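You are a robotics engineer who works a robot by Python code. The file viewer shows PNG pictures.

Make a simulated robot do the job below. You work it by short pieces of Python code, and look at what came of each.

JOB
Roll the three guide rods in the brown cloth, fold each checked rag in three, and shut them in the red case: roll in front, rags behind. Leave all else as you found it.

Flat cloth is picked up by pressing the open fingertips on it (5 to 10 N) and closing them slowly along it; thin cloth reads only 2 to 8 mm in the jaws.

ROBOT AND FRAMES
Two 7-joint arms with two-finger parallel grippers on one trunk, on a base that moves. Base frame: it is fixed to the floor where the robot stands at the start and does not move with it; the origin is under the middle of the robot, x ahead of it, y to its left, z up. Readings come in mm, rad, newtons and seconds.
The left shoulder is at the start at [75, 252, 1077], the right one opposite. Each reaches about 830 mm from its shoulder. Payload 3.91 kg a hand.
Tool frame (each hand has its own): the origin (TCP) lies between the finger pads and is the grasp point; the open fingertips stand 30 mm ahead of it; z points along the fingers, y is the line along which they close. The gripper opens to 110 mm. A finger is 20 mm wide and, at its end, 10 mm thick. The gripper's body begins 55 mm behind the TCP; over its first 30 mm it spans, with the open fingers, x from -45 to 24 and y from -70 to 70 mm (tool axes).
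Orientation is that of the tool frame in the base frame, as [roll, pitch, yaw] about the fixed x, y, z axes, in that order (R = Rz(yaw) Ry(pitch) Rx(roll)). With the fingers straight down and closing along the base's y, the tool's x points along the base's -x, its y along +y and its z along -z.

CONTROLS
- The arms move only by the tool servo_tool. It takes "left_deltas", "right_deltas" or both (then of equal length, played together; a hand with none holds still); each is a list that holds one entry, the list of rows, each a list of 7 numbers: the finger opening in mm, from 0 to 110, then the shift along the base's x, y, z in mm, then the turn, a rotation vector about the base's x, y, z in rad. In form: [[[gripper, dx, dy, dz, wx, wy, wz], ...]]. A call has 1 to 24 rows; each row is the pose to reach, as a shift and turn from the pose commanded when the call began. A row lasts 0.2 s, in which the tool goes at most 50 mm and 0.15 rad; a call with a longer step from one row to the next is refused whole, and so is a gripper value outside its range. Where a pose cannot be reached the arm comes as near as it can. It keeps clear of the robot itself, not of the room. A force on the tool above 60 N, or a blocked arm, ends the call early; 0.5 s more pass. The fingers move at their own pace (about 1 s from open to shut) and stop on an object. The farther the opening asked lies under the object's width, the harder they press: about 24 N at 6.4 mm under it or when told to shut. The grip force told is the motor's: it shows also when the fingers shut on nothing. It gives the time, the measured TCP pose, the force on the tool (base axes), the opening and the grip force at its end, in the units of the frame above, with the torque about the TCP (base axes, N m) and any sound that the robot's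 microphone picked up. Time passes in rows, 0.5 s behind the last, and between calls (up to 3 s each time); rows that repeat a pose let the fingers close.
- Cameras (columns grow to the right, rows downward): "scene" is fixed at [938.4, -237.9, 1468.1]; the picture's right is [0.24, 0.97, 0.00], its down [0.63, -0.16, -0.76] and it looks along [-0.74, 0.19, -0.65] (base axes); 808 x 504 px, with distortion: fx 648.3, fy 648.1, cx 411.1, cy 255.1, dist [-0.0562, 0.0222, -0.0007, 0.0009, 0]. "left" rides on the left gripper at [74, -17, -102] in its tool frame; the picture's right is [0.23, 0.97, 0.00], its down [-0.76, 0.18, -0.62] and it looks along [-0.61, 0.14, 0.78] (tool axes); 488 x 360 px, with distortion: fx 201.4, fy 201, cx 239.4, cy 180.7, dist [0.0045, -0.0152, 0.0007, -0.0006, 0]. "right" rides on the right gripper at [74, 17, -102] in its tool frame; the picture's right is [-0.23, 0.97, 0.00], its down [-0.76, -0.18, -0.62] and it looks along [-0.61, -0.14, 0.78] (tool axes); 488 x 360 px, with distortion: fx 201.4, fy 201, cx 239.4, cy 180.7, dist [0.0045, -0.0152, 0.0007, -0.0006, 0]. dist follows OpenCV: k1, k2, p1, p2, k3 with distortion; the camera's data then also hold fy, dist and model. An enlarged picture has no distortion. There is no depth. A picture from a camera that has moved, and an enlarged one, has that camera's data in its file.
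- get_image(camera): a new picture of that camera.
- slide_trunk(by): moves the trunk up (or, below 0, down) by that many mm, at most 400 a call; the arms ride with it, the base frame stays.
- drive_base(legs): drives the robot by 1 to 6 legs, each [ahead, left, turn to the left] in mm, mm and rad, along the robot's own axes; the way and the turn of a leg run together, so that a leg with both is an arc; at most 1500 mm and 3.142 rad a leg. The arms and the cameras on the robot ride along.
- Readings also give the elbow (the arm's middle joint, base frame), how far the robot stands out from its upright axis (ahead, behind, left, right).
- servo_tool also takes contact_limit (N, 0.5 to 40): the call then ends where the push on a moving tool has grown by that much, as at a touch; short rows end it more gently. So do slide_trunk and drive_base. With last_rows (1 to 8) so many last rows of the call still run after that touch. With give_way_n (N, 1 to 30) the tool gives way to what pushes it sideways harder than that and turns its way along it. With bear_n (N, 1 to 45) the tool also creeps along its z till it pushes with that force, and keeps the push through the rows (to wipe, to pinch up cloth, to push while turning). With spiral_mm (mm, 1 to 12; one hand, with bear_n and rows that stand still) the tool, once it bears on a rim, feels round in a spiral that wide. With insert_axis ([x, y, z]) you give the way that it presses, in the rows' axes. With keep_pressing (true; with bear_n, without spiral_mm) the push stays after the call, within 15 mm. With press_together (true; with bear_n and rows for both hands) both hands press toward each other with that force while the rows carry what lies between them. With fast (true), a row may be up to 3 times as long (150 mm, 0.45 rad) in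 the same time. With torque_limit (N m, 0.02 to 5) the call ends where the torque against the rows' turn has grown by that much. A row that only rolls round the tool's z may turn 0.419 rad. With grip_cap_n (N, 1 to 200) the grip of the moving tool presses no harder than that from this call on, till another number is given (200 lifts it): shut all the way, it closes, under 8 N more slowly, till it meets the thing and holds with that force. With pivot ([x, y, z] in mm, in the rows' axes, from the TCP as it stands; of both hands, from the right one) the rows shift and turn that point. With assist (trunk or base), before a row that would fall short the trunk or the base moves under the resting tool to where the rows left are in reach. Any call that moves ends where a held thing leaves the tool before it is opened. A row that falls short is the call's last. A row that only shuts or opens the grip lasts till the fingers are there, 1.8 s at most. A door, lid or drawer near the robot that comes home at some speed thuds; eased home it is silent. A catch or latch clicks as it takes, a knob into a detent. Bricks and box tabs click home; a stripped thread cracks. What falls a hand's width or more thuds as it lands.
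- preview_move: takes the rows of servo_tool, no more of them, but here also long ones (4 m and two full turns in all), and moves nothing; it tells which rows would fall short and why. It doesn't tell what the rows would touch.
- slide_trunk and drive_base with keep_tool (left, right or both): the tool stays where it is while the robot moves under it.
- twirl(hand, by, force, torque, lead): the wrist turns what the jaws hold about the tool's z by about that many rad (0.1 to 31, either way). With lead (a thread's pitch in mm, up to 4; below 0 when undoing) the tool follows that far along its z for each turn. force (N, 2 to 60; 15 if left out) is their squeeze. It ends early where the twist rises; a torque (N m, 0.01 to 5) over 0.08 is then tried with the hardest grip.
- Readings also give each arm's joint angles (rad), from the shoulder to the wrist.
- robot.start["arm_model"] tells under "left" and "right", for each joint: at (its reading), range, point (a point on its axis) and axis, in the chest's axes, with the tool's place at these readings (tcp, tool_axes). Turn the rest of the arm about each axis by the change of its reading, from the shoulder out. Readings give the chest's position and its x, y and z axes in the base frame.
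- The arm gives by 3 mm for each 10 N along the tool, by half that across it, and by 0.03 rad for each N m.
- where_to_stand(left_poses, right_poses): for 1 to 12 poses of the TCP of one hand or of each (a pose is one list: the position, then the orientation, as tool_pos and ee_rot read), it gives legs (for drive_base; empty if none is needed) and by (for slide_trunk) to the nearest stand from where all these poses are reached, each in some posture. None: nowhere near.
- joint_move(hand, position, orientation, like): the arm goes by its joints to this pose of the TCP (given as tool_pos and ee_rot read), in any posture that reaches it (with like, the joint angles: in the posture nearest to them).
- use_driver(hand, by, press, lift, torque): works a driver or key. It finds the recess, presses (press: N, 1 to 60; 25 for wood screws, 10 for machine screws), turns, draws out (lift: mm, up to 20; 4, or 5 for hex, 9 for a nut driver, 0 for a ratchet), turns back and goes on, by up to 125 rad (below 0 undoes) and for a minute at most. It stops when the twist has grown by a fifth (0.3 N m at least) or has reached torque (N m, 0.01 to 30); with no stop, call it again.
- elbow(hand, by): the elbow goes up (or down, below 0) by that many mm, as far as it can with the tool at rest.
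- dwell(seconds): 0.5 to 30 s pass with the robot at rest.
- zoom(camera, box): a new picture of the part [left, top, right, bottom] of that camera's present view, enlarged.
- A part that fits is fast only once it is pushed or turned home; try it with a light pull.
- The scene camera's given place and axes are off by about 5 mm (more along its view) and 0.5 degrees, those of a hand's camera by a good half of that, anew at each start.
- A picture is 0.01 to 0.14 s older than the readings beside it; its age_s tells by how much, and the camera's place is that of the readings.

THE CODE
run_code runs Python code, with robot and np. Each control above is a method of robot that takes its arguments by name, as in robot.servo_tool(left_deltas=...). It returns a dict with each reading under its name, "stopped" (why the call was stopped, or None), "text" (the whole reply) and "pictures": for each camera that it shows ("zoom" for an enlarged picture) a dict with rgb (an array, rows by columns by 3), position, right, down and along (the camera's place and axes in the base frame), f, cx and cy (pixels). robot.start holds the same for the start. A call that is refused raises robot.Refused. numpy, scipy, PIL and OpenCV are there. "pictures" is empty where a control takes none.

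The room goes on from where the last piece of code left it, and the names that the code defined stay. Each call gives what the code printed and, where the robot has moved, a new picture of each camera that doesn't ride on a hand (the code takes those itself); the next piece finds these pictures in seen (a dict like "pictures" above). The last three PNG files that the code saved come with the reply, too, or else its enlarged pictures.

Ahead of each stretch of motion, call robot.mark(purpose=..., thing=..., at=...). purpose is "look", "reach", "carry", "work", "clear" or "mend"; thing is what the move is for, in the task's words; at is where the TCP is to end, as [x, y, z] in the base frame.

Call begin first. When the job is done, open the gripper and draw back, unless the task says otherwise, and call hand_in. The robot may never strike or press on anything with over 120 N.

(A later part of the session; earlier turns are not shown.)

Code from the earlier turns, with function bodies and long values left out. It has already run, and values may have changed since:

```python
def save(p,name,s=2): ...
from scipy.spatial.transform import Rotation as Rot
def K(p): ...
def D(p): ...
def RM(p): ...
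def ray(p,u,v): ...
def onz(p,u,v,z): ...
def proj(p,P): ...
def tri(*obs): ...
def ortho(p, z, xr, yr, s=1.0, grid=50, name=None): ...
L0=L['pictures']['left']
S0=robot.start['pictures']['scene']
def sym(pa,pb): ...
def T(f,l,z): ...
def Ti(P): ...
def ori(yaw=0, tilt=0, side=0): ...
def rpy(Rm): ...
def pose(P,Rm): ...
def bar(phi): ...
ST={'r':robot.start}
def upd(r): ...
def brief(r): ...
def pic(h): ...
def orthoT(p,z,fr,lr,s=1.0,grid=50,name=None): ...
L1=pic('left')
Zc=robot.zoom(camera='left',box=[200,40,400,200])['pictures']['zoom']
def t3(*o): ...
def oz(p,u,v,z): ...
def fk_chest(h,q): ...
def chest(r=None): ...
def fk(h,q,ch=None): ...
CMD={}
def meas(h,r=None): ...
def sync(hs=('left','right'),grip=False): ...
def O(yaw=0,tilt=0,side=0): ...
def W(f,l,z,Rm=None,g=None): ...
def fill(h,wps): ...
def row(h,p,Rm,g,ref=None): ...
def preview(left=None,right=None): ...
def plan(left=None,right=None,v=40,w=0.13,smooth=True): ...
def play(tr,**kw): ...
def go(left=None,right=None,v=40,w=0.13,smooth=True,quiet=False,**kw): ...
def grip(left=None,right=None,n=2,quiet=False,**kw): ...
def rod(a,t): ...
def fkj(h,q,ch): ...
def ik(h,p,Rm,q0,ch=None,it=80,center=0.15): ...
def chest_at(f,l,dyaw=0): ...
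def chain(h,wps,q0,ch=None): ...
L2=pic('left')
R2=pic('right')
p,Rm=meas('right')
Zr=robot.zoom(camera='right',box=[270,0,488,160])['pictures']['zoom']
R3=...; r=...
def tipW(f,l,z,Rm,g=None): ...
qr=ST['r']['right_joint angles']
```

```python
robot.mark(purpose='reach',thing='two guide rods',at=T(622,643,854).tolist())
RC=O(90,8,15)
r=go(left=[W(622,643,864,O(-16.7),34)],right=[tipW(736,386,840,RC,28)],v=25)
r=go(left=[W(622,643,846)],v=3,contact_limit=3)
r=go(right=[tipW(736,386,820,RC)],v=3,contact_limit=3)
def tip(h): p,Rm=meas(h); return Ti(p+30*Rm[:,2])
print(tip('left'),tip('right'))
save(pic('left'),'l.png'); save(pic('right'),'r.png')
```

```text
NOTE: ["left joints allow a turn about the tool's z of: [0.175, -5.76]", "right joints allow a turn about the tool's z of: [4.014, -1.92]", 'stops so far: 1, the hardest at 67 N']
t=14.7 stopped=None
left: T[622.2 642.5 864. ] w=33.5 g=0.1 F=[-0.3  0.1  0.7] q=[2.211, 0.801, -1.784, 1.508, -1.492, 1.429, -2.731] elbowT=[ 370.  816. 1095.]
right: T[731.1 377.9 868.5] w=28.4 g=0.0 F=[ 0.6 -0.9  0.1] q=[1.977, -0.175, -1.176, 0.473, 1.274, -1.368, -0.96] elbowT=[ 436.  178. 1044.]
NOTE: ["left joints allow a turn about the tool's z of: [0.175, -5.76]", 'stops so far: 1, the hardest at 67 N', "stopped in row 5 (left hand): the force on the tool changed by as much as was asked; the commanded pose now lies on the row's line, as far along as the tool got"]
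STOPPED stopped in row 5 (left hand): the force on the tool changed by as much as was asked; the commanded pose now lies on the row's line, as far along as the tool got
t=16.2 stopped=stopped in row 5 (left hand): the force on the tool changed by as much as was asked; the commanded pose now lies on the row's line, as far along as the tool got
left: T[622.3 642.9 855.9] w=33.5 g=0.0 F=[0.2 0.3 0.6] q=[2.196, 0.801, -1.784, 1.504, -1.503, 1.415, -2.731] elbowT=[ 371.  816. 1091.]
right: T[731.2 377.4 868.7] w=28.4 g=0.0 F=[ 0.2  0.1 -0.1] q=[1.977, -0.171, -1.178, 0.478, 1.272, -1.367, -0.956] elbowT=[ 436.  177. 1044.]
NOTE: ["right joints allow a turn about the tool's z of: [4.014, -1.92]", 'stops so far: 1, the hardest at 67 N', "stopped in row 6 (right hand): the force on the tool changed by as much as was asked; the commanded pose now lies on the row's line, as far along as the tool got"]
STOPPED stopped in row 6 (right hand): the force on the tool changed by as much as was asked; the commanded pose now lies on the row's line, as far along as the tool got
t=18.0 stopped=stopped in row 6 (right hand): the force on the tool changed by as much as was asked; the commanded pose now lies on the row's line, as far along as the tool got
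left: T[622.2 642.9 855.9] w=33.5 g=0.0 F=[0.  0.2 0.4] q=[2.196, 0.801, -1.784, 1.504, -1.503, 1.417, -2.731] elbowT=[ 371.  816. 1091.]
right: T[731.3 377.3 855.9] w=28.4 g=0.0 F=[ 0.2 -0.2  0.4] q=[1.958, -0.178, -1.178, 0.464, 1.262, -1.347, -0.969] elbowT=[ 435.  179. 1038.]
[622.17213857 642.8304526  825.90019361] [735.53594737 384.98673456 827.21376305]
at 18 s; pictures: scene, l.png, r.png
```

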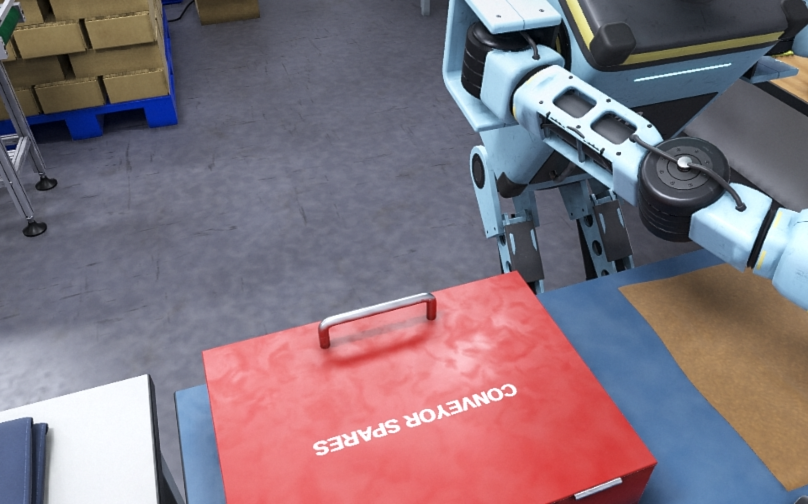

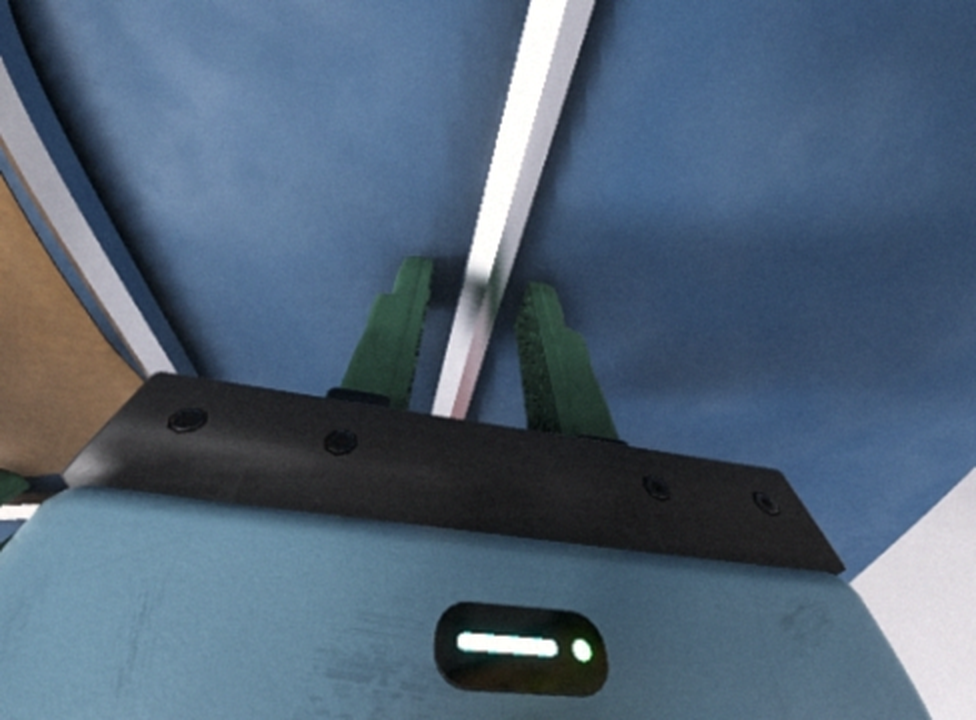

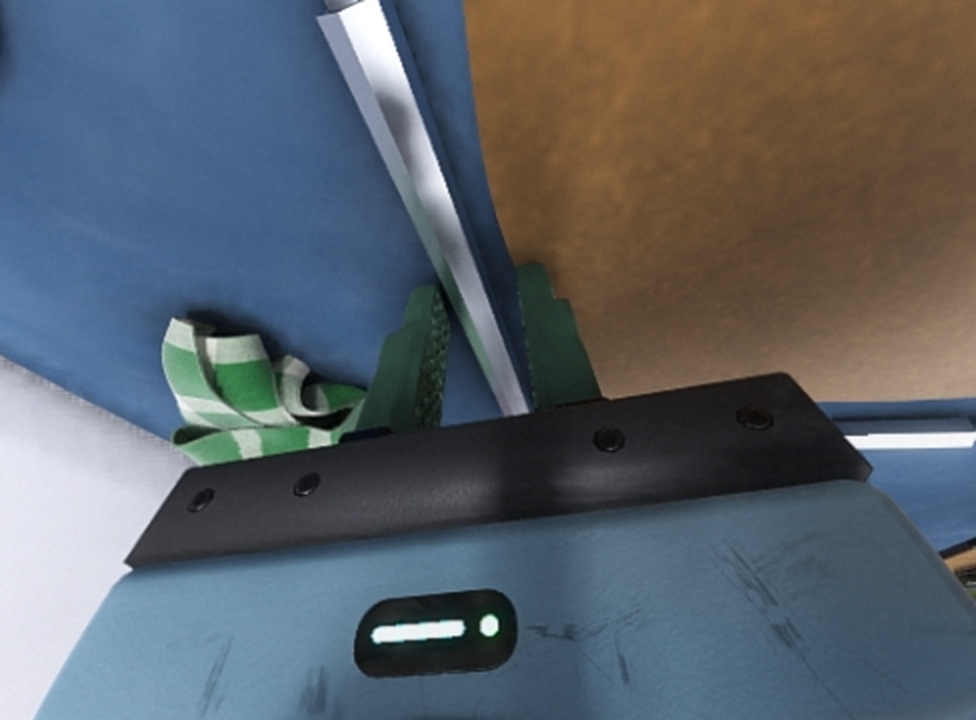

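```python
_play=play
def play(tr,**kw):
    N=len(next(iter(tr.values()))); k=int(np.ceil(N/24)); cuts=np.linspace(0,N,k+1).round().astype(int)
    for a,b in zip(cuts[:-1],cuts[1:]):
        args={h+'_deltas':[[row(h,*x) for x in tr[h][a:b]]] for h in tr}
        r=upd(robot.servo_tool(**args,**kw))
        for h in tr: CMD[h]=tr[h][b-1]
        err={h:(round(np.linalg.norm(meas(h)[0]-CMD[h][0]),1),round(Rot.from_matrix(meas(h)[1]@CMD[h][1].T).magnitude(),3)) for h in tr}
        extra=[s for s in r['text'].split('\n') if not any(s.startswith(z) for z in ('t:','left_','right_','trunk travel','robot x','stands out','chest ','stops so far','left joints allow','right joints allow','stopped'))]
        if extra: print('NOTE:',extra)
        if r['stopped'] or 'bear_n' in kw or 'give_way_n' in kw: sync(list(tr))
        if r['stopped']: print('STOPPED',r['stopped'][:110]); break
        if any(e[0]>7 or e[1]>0.07 for e in err.values()) and 'bear_n' not in kw: print('ERR',err); break
    return r
def brief(r):
    out=[]
    for h in ('left','right'):
        out.append(f"{h}: T{Ti(r[h+'_tool_pos']).round(1)} tip{tip(h).round(1)} w={r[h+'_width']} g={r[h+'_grasp_force']} F={Ti(r[h+'_contact_force']).round(1)} q={np.round(r[h+'_joint angles'],2).tolist()} el={Ti(r[h+'_elbow']).round()}")
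    print(f"t={r['t']} "+'\n   '.join(out))
def rel(h,df=0,dl=0,dz=0,Rm=None,g=None): return (CMD[h][0]+T(df,dl,dz),Rm,g)
r=play({h:[(CMD[h][0]+T(0,0,dz),CMD[h][1],g) for g in (CMD[h][2],0,0)] for h,dz in (('left',0.7),('right',0.7))}); brief(r)
if 9<r['left_width']<17 and 9<r['right_width']<17:
    robot.mark(purpose='carry',thing='guide rods onto the brown cloth',at=T(466,345,875).tolist())
    r=go(left=[rel('left',-3,-2,45),W(540,480,915,O(50)),W(466,345,875,O(90))],right=[rel('right',-10,-5,45),W(680,280,915,O(90,4,15)),W(660,200,920,O(90,0,15))],v=35)
    save(pic('left'),'l.png'); save(pic('right'),'r.png')
```

```text
t=18.8 left: T[622.5 642.8 856.7] tip[622.5 642.7 826.7] w=15.7 g=24.2 F=[ 0.3 -0.2  0. ] q=[2.2, 0.8, -1.78, 1.5, -1.5, 1.42, -2.73] el=[ 371.  816. 1091.]
   right: T[731.3 377.2 856. ] tip[735.5 384.9 827.3] w=15.4 g=23.4 F=[-0.2 -0.2  0.4] q=[1.96, -0.18, -1.18, 0.47, 1.26, -1.35, -0.96] el=[ 435.  178. 1038.]
t=22.6 left: T[466.1 345.1 874.8] tip[465.9 345.1 844.8] w=15.7 g=24.0 F=[ 0.2  0.3 -2.3] q=[2.28, 0.23, -1.79, 1.85, -1.46, 1.35, 0.02] el=[ 444.  646. 1128.]
   right: T[659.8 200.3 919.6] tip[659.8 208.2 890.6] w=15.4 g=23.7 F=[ 0.2  0.3 -2.7] q=[1.87, 0.44, -1.06, 1.28, 1.43, -1.7, -0.8] el=[ 419.  -24. 1018.]
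at 23 s; pictures: scene, l.png, r.png
```

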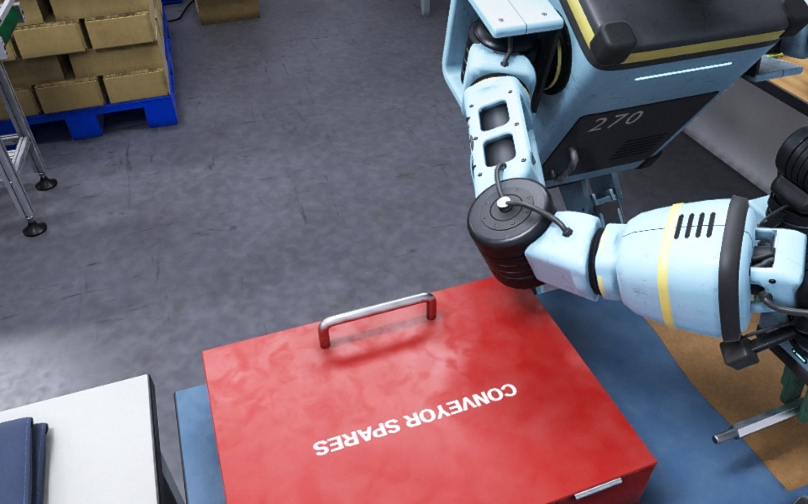

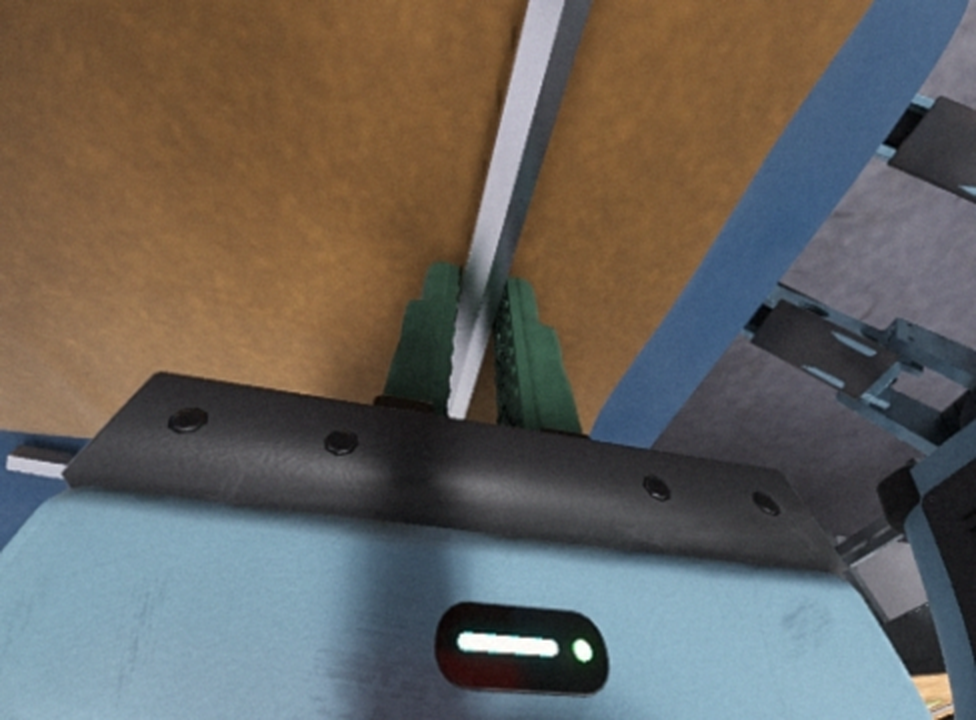

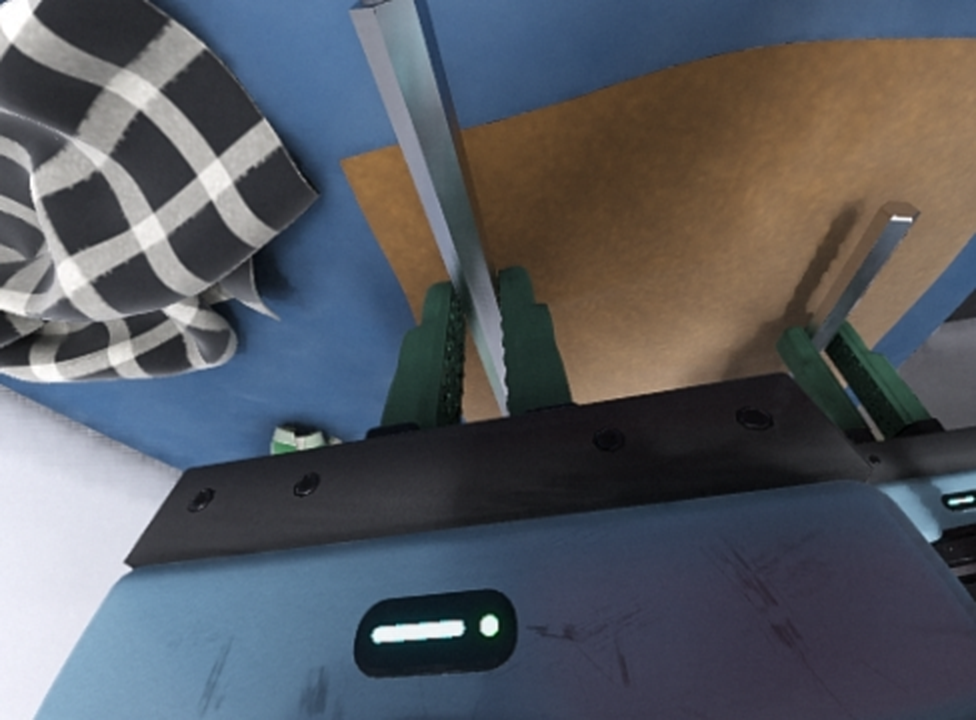

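```python
Lp=pic('left')
print('near edge',[oz(Lp,u/2,v/2,826) for u,v in ((870,5),(740,190),(600,415))])
r=go(left=[W(466,345,853)],v=4,contact_limit=2.5)
zpl=tip('left')[2]
robot.mark(purpose='clear',thing='guide rod',at=T(475,370,915).tolist())
r=grip(left=26,n=1,quiet=True)
r=go(left=[rel('left',0,0,35),W(510,450,925,O(60),34)],quiet=True)
robot.mark(purpose='carry',thing='guide rod onto the cloth (left hand reaches for the last rod)',at=T(496,330,880).tolist())
r=go(left=[W(570,520,920,O(20)),W(597,520,885,O(-2.6))],right=[W(560,260,915),tipW(496,337,852,O(90,0,15))],v=35)
L4=pic('left'); R4=pic('right'); save(L4,'l.png'); save(R4,'r.png')
```

```text
near edge [array([374.8, 234.5, 826. ]), array([381.6, 291.3, 826. ]), array([383.1, 411.5, 826. ])]
STOPPED stopped in row 6 (left hand): the force on the tool changed by as much as was asked; the commanded pose now li
t=24.6 left: T[466.5 344.4 856.2] tip[466.4 344.2 826.2] w=15.7 g=23.7 F=[ 0.1 -0.1 -1.8] q=[2.25, 0.23, -1.81, 1.85, -1.5, 1.33, 0.03] el=[ 446.  645. 1117.]
   right: T[659.8 199.9 919.7] tip[659.8 207.8 890.7] w=15.4 g=23.9 F=[ 0.2 -0.  -2.9] q=[1.87, 0.44, -1.06, 1.28, 1.43, -1.7, -0.8] el=[ 419.  -24. 1018.]
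NOTE: ['the right forearm leant on something, up to 28 N']
t=29.4 left: T[596.6 521.  885.2] tip[596.8 521.  855.2] w=33.5 g=0.1 F=[0.1 0.3 0.1] q=[2.21, 0.61, -1.72, 1.61, -1.5, 1.47, -2.18] el=[ 407.  763. 1103.]
   right: T[496.3 328.2 881.6] tip[496.5 335.9 852.6] w=15.4 g=23.7 F=[ 0.   0.2 -2.5] q=[1.72, 0.37, -1.15, 1.88, 1.32, -1.67, -0.18] el=[412.  -1. 966.]
at 29 s; pictures: scene, l.png, r.png
```

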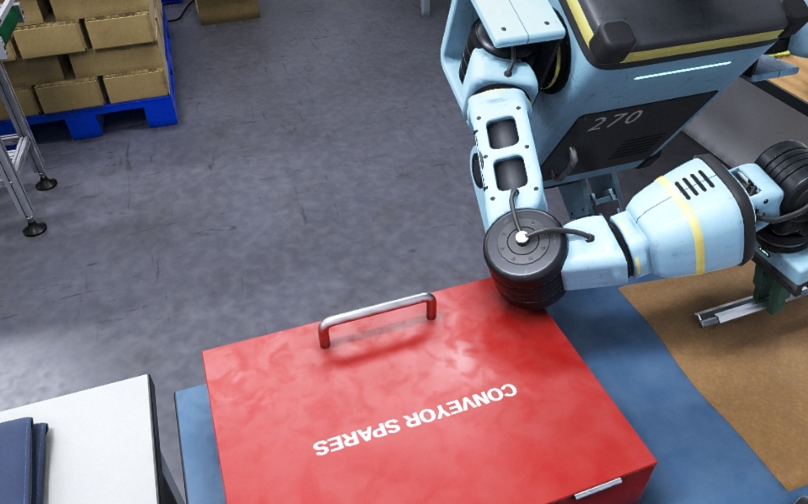

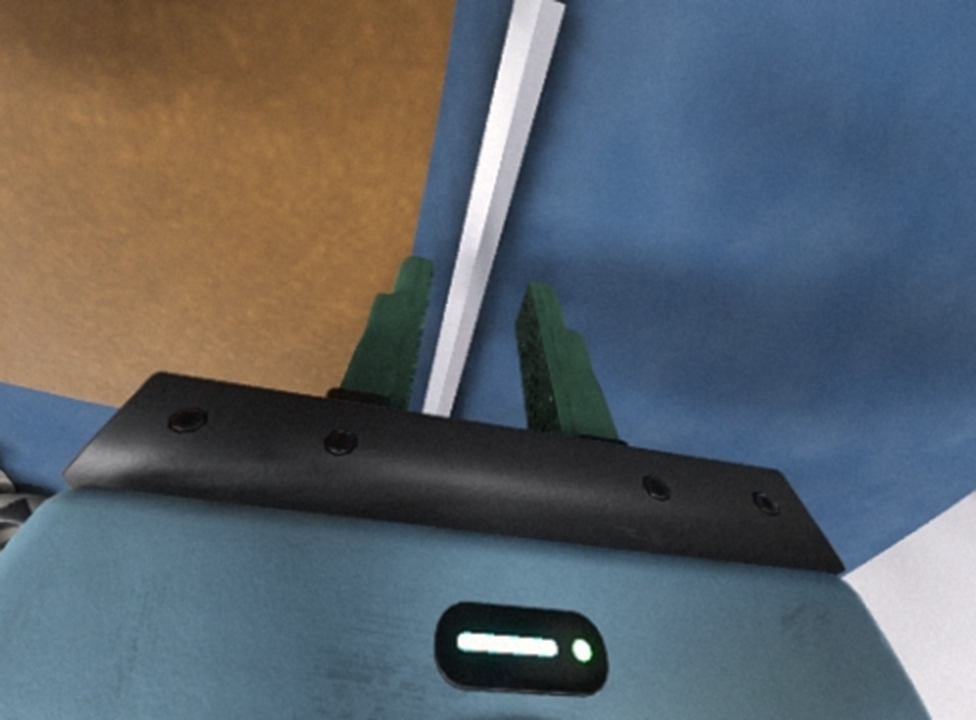

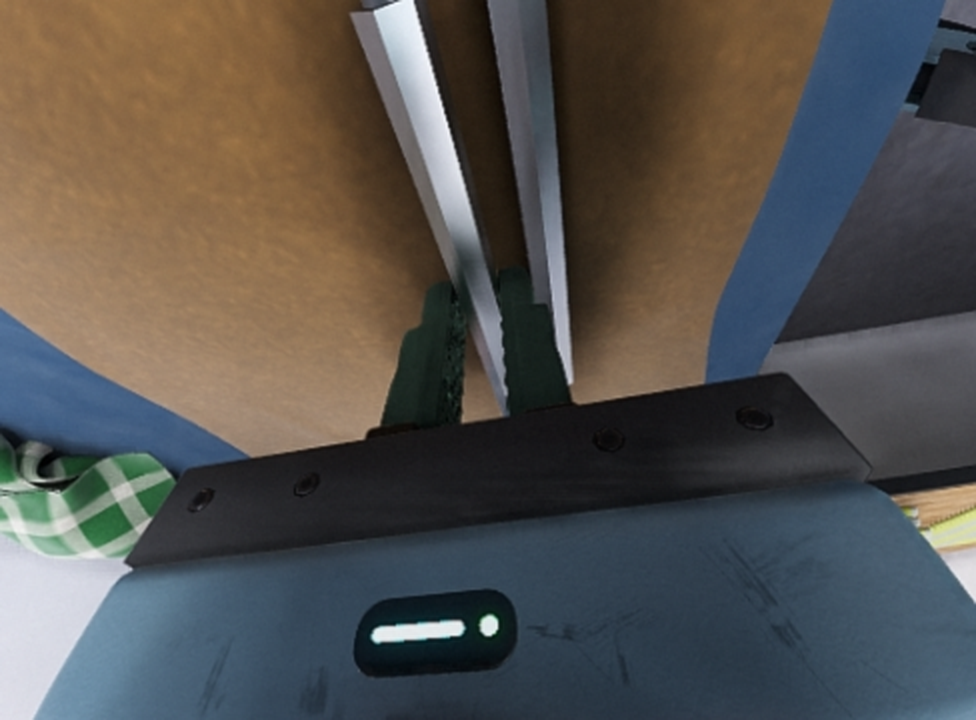

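```python
robot.mark(purpose='mend',thing='raise right elbow off the case',at=ST['r']['right_tool_pos'])
r=upd(robot.elbow(hand='right',by=160)); brief(r); print(r['stopped']); print([s for s in r['text'].split('\n')][-4:])
sync()
R4=pic('right'); orthoT(R4,838,(350,600),(200,520),3,name='o1.png'); orthoT(L4,838,(480,720),(450,600),3,name='o2.png');
```

```text
t=31.0 left: T[597.5 520.7 884.5] tip[597.6 520.7 854.5] w=33.5 g=0.2 F=[0.  0.  0.3] q=[2.21, 0.61, -1.72, 1.61, -1.5, 1.47, -2.18] el=[ 407.  763. 1103.]
   right: T[495.4 329.2 880.7] tip[495.5 337.1 851.7] w=15.4 g=24.3 F=[ 0.2 -0.2 -2.9] q=[2.26, 0.42, -1.78, 1.89, 1.68, -1.12, -0.14] el=[ 426.  -17. 1119.]
None
['stands out: [610.0, 310.0, 490.0, 420.0]', 'chest position: [61.7, 355.6, 1089.1]', 'chest axes: [[0.8513, 0.082, -0.5183], [-0.0959, 0.9954, 0.0], [0.5159, 0.0497, 0.8552]]', 'stops so far: 1, the hardest at 67 N']
at 31 s; pictures: scene, o1.png, o2.png
```

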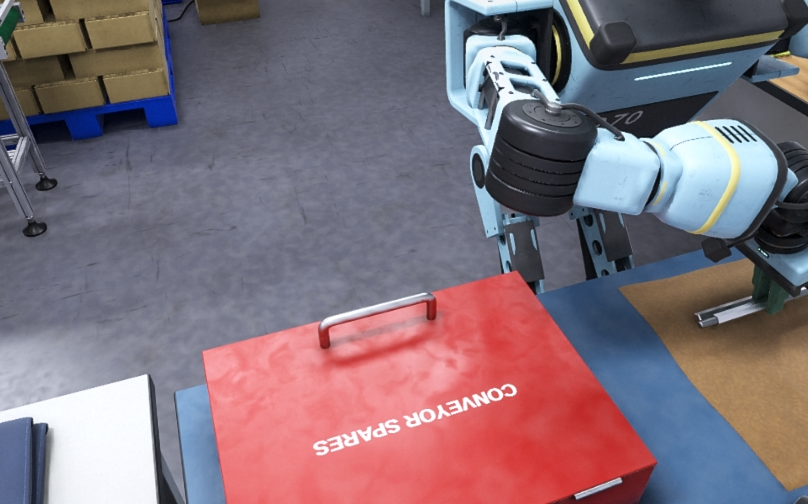

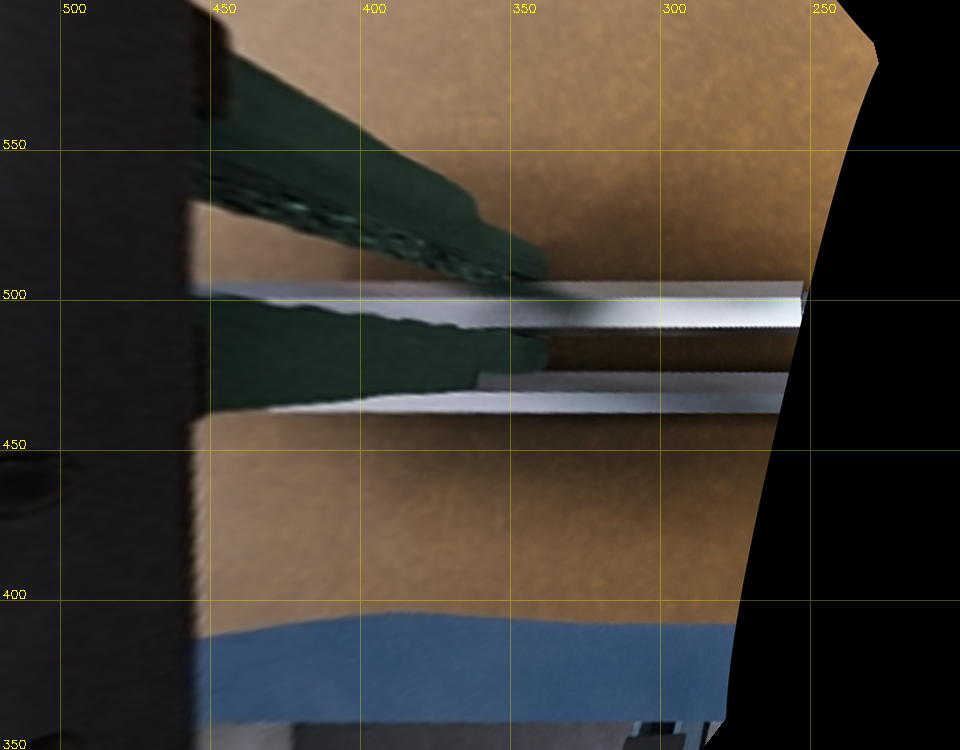

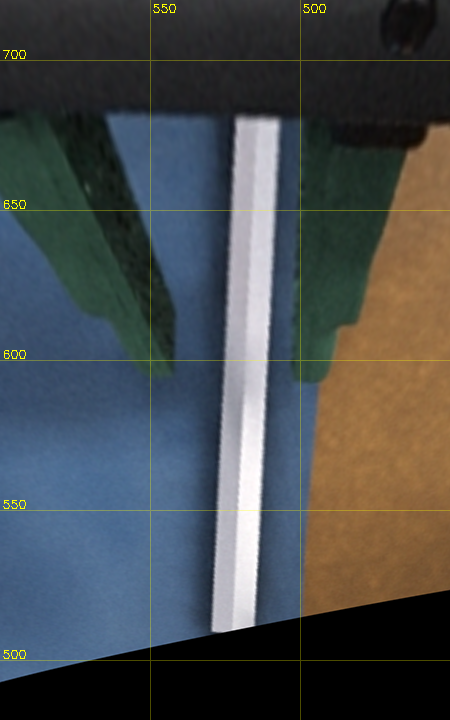

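```python
robot.mark(purpose='carry',thing='second guide rod onto the cloth',at=T(496.5,329,856).tolist())
r=go(right=[tipW(496.5,337,838,O(90,0,15))],left=[W(597,518.5,868,None,26)],v=20,quiet=True)
r=go(right=[tipW(496.5,337,820,O(90,0,15))],v=4,contact_limit=2.5)
robot.mark(purpose='work',thing='draw the two guide rods together',at=T(481.5,343,858).tolist())
r=grip(right=22,n=1,quiet=True)
r=go(right=[rel('right',0,0,22),W(481.5,343,880,O(90),60)],left=[W(597,518.5,862),W(597,518.5,856.8)],v=15)
save(pic('right'),'r.png'); save(pic('left'),'l.png')
```

```text
STOPPED stopped in row 4 (right hand): the force on the tool changed by as much as was asked; the commanded pose now l
t=33.1 left: T[596.9 518.5 868.7] tip[597.  518.4 838.7] w=25.7 g=0.1 F=[0.4 0.3 0.5] q=[2.19, 0.6, -1.73, 1.61, -1.52, 1.44, -2.17] el=[ 408.  761. 1095.]
   right: T[496.7 329.1 858.2] tip[496.5 337.  829.3] w=15.4 g=24.1 F=[ 0.1 -0.  -2.5] q=[2.22, 0.42, -1.8, 1.88, 1.65, -1.1, -0.15] el=[ 428.  -15. 1104.]
t=35.7 left: T[596.  518.8 857.6] tip[596.1 518.7 827.6] w=25.7 g=0.1 F=[0.2 0.3 0.6] q=[2.17, 0.6, -1.74, 1.61, -1.54, 1.43, -2.17] el=[ 408.  761. 1089.]
   right: T[482.  343.3 880.1] tip[482.  343.2 850.1] w=60.5 g=0.0 F=[-0.1  0.1  0. ] q=[2.31, 0.23, -1.82, 1.8, 1.72, -1.34, -0.05] el=[ 438.   45. 1137.]
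at 36 s; pictures: scene, r.png, l.png
```

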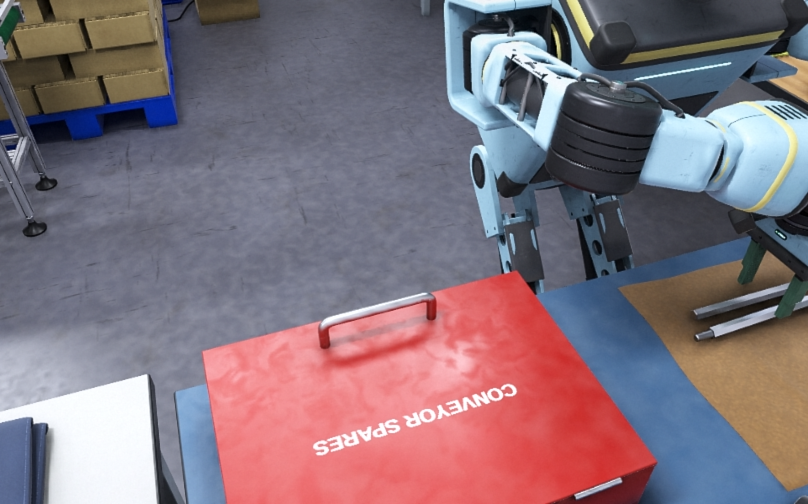

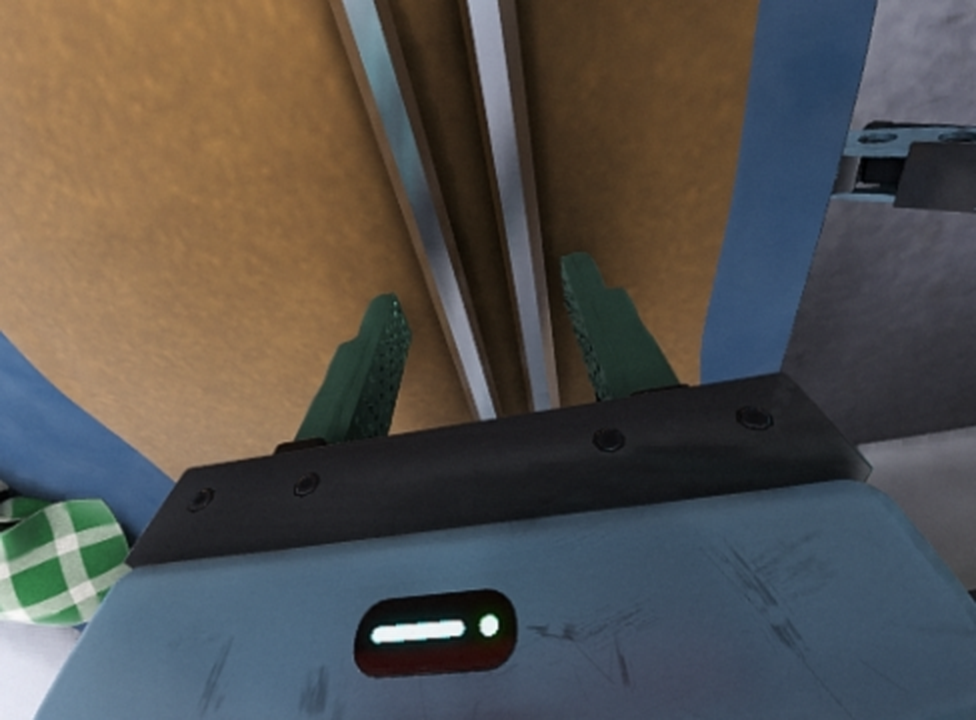

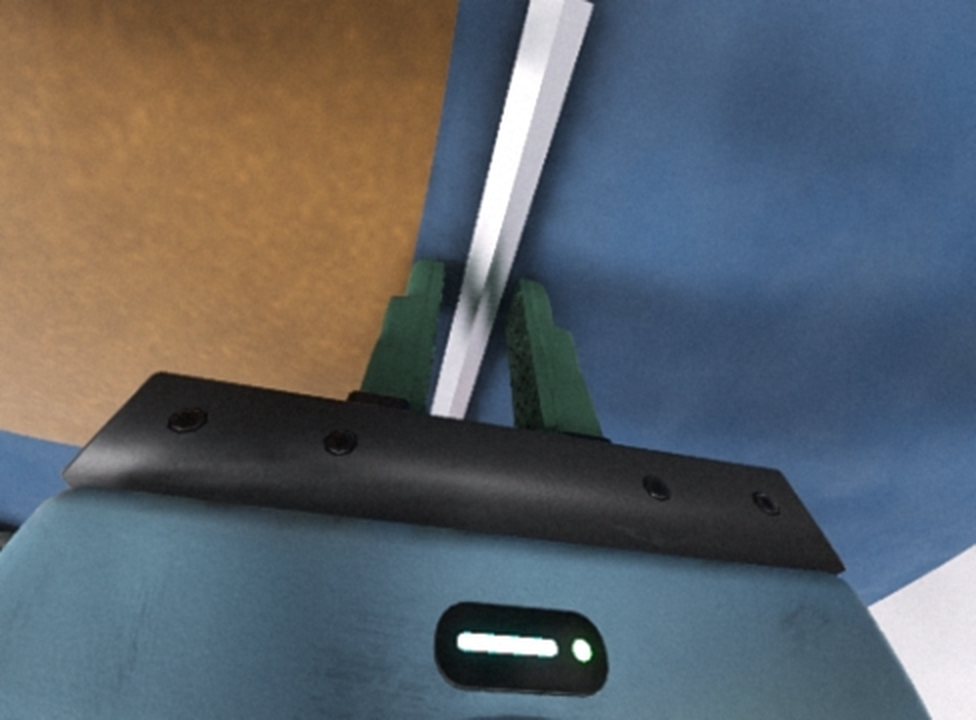

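```python
r=go(right=[W(482,343,859)],v=12,quiet=True)
tr={'right':[(CMD['right'][0],CMD['right'][1],g) for g in (46,38,32)],'left':[(CMD['left'][0],CMD['left'][1],g) for g in (0,0,0)]}
r=play(tr); brief(r)
robot.mark(purpose='carry',thing='third guide rod onto the other two',at=T(482,339,885).tolist())
r=grip(right=44,n=1,quiet=True)
r=go(right=[rel('right',0,0,32),W(455,230,900),W(425,160,895,None,50)],left=[rel('left',0,2,30),W(570,490,910,O(30)),W(530,430,910,O(60))],v=35,quiet=True)
r=go(left=[W(482,339,885,O(90))],v=35)
save(pic('right'),'r.png'); save(pic('left'),'l.png')
```

```text
t=37.5 left: T[596.  518.8 857.8] tip[596.1 518.7 827.8] w=15.7 g=24.3 F=[ 0.2 -0.   0.3] q=[2.17, 0.6, -1.74, 1.61, -1.53, 1.43, -2.17] el=[ 408.  761. 1089.]
   right: T[482.2 342.7 859. ] tip[482.2 342.7 829. ] w=32.4 g=0.0 F=[-0.  -0.1  0. ] q=[2.3, 0.22, -1.86, 1.8, 1.69, -1.3, -0.04] el=[ 440.   48. 1130.]
t=42.1 left: T[481.4 338.9 886.2] tip[481.3 338.8 856.2] w=15.7 g=24.0 F=[ 0.   0.1 -2.4] q=[2.26, 0.22, -1.74, 1.78, -1.45, 1.4, -0.02] el=[ 445.  642. 1124.]
   right: T[424.9 160.8 894.8] tip[424.9 160.5 864.8] w=50.5 g=0.1 F=[-0.  -0.1  0. ] q=[2.43, 0.82, -1.9, 2.29, 1.67, -1.37, -0.15] el=[ 349. -131. 1147.]
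at 42 s; pictures: scene, r.png, l.png
```

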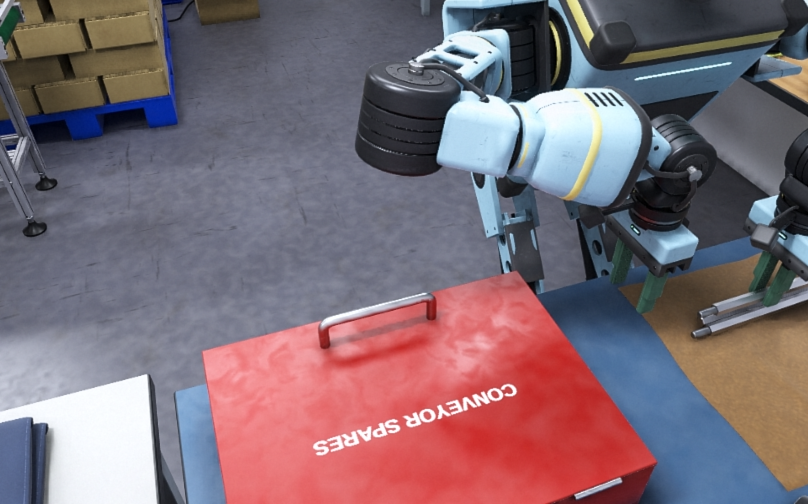

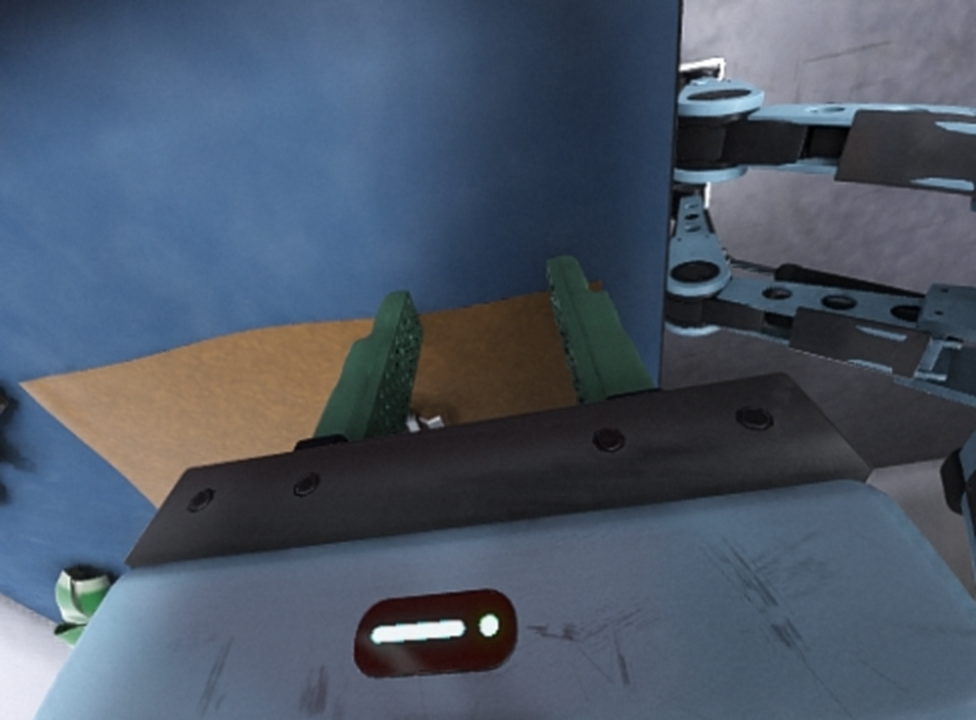

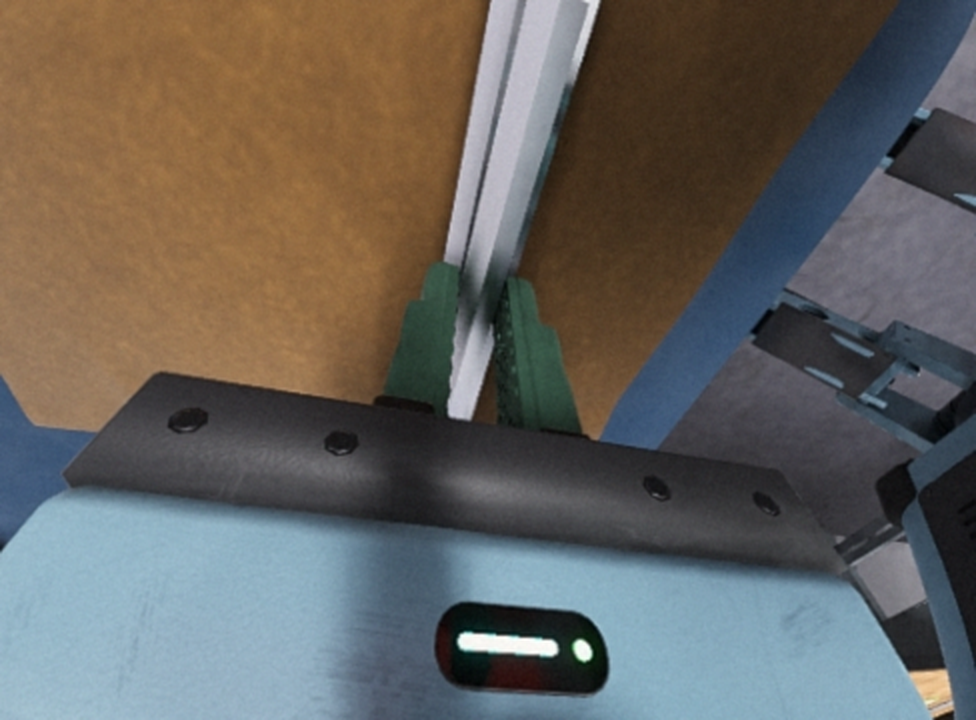

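```python
r=go(left=[W(481.5,339,864)],v=4,contact_limit=2.5)
robot.mark(purpose='reach',thing='near edge of the brown cloth',at=T(402,440,880).tolist())
r=grip(left=24,n=1,quiet=True)
r=go(left=[rel('left',0,0,22),W(440,400,900,None,50),W(402,445,880)],v=35)
L5=pic('left'); R5=pic('right'); save(L5,'l.png')
orthoT(L5,826,(340,560),(330,540),3,name='o1.png')
Zs=robot.zoom(camera='scene',box=[600,220,808,350])['pictures']['zoom']; save(Zs,'z1.png',1)
```

```text
STOPPED stopped in row 6 (left hand): the force on the tool changed by as much as was asked; the commanded pose now li
t=43.8 left: T[481.1 338.2 871.7] tip[481.  338.1 841.7] w=15.7 g=23.8 F=[-0.2  0.3 -2.6] q=[2.24, 0.22, -1.76, 1.78, -1.48, 1.38, -0.02] el=[ 446.  642. 1115.]
   right: T[424.8 160.7 894.8] tip[424.8 160.4 864.8] w=50.5 g=0.0 F=[ 0.2 -0.2 -0.1] q=[2.43, 0.82, -1.9, 2.29, 1.67, -1.37, -0.15] el=[ 349. -131. 1147.]
t=45.8 left: T[401.4 445.8 879.9] tip[401.4 445.6 849.9] w=49.7 g=0.1 F=[0.  0.  0.4] q=[2.29, 0.56, -1.78, 2.28, -1.53, 1.38, 0.13] el=[ 412.  751. 1125.]
   right: T[424.8 160.7 894.8] tip[424.8 160.5 864.8] w=50.5 g=0.0 F=[ 0.1 -0.   0. ] q=[2.43, 0.82, -1.9, 2.29, 1.67, -1.37, -0.15] el=[ 349. -131. 1147.]
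at 46 s; pictures: scene, l.png, o1.png, z1.png
```

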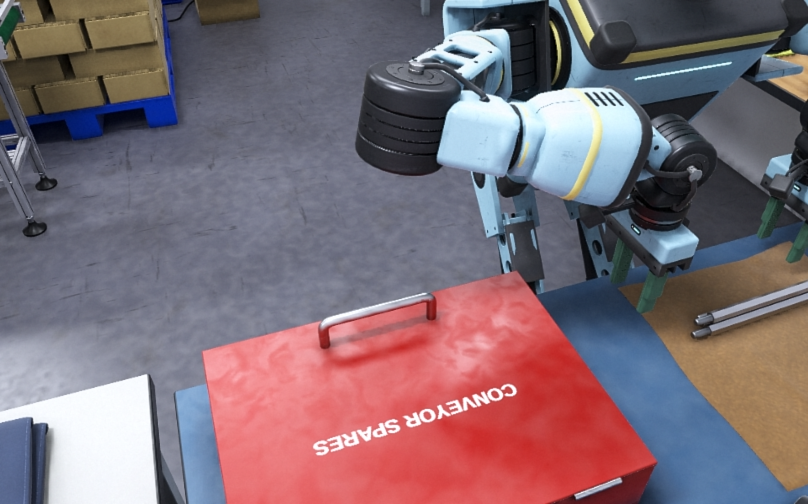

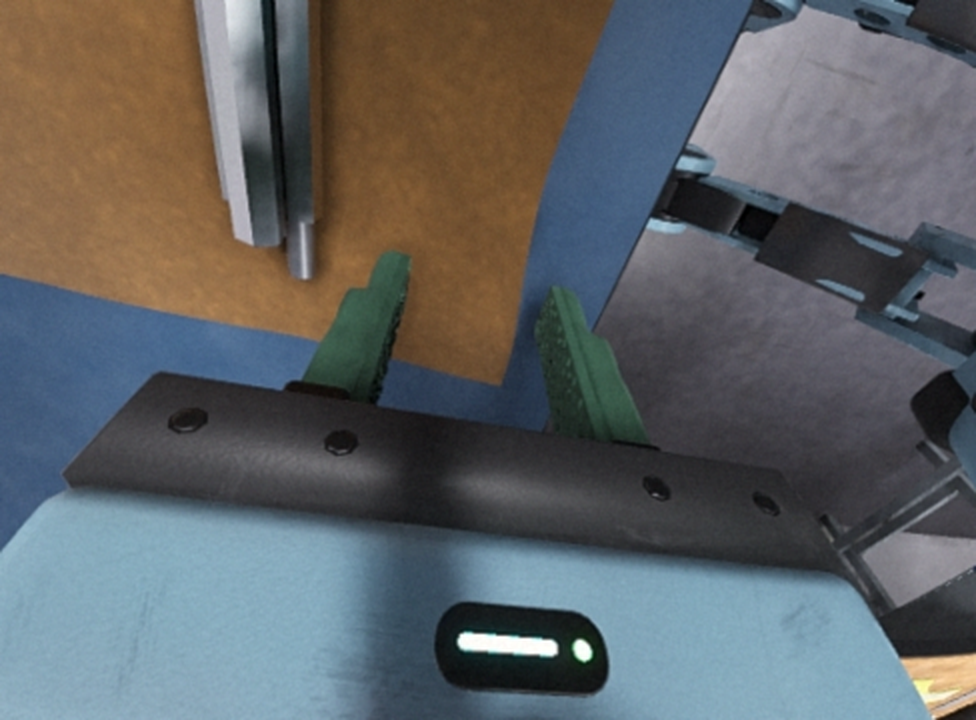

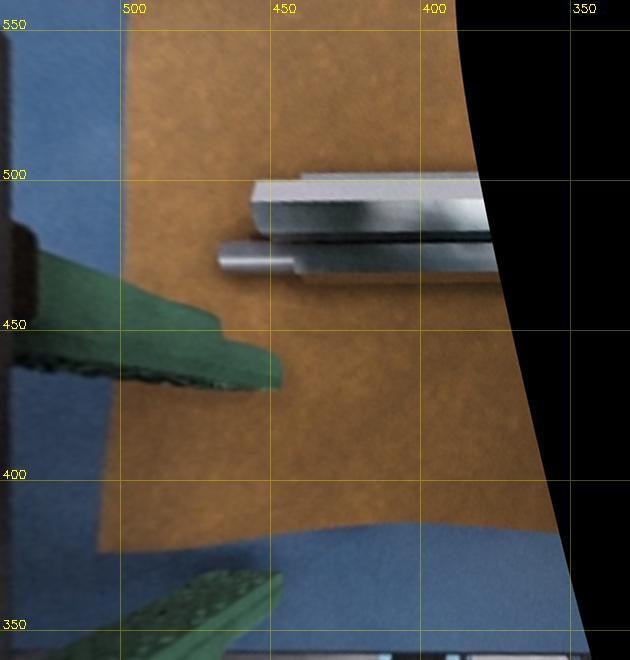

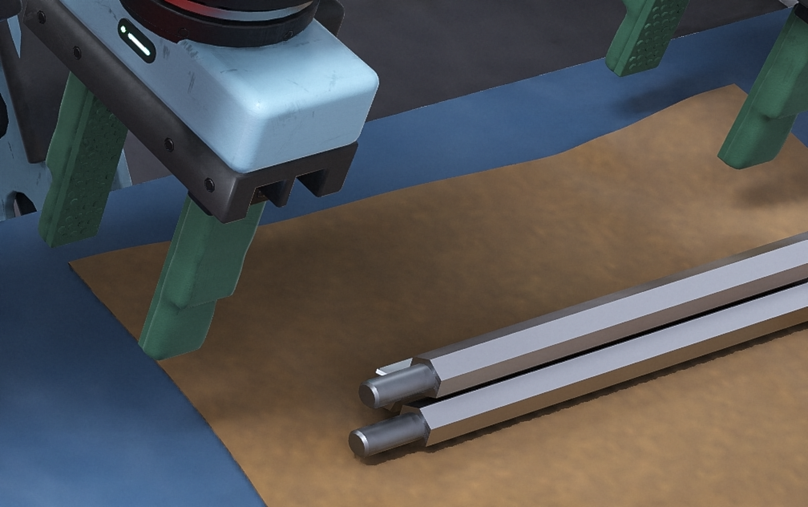

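```python
sync()
robot.mark(purpose='reach',thing='near edge of the brown cloth',at=T(402,442,856).tolist())
r=go(left=[W(402,443,872,None,28),W(402,442,858)],right=[W(402,225,880,None,28),W(399,243,857)],v=30)
def pinch(hs,w0,shift=None,bear=7,step=4,wait=3):
    # shift: dict hand -> T-vector per mm of closing
    ws=[w0]*wait+list(np.arange(w0-step,11.9,-step))+[6,0,0]
    tr={h:[(CMD[h][0]+(T(*shift[h])*(w0-max(w,2)) if shift else 0),CMD[h][1],float(w)) for w in ws] for h in hs}
    r=play(tr,bear_n=bear); brief(r); return r
robot.mark(purpose='work',thing='pinch up the edge of the brown cloth',at=T(415,442,855).tolist())
r=pinch(['left','right'],28,{'left':(0.5,0,0),'right':(0.5,0,0)})
L5=pic('left'); R5=pic('right'); save(L5,'l.png'); save(R5,'r.png')
Zs=robot.zoom(camera='scene',box=[600,220,808,350])['pictures']['zoom']; save(Zs,'z1.png',1)
```

```text
t=47.1 left: T[402.  442.2 857.7] tip[402.  442.1 827.7] w=27.5 g=0.1 F=[ 0.1  0.5 -0.1] q=[2.25, 0.55, -1.81, 2.26, -1.59, 1.36, 0.14] el=[ 416.  745. 1111.]
   right: T[399.1 243.3 857.1] tip[399.2 243.  827.1] w=28.4 g=0.0 F=[-0.2  0.4 -0.1] q=[2.34, 0.53, -1.9, 2.28, 1.58, -1.29, 0.13] el=[ 408.  -51. 1135.]
t=49.7 left: T[414.2 441.8 855.1] tip[414.4 441.8 825.1] w=1.9 g=23.9 F=[-1.1  0.9  7.7] q=[2.24, 0.54, -1.82, 2.22, -1.6, 1.36, 0.11] el=[ 416.  743. 1109.]
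   right: T[411.9 243.8 852.3] tip[411.8 243.8 822.3] w=1.6 g=23.8 F=[-0.2 -0.4  7.7] q=[2.32, 0.54, -1.91, 2.23, 1.57, -1.28, 0.08] el=[ 409.  -52. 1129.]
at 50 s; pictures: scene, l.png, r.png, z1.png
```

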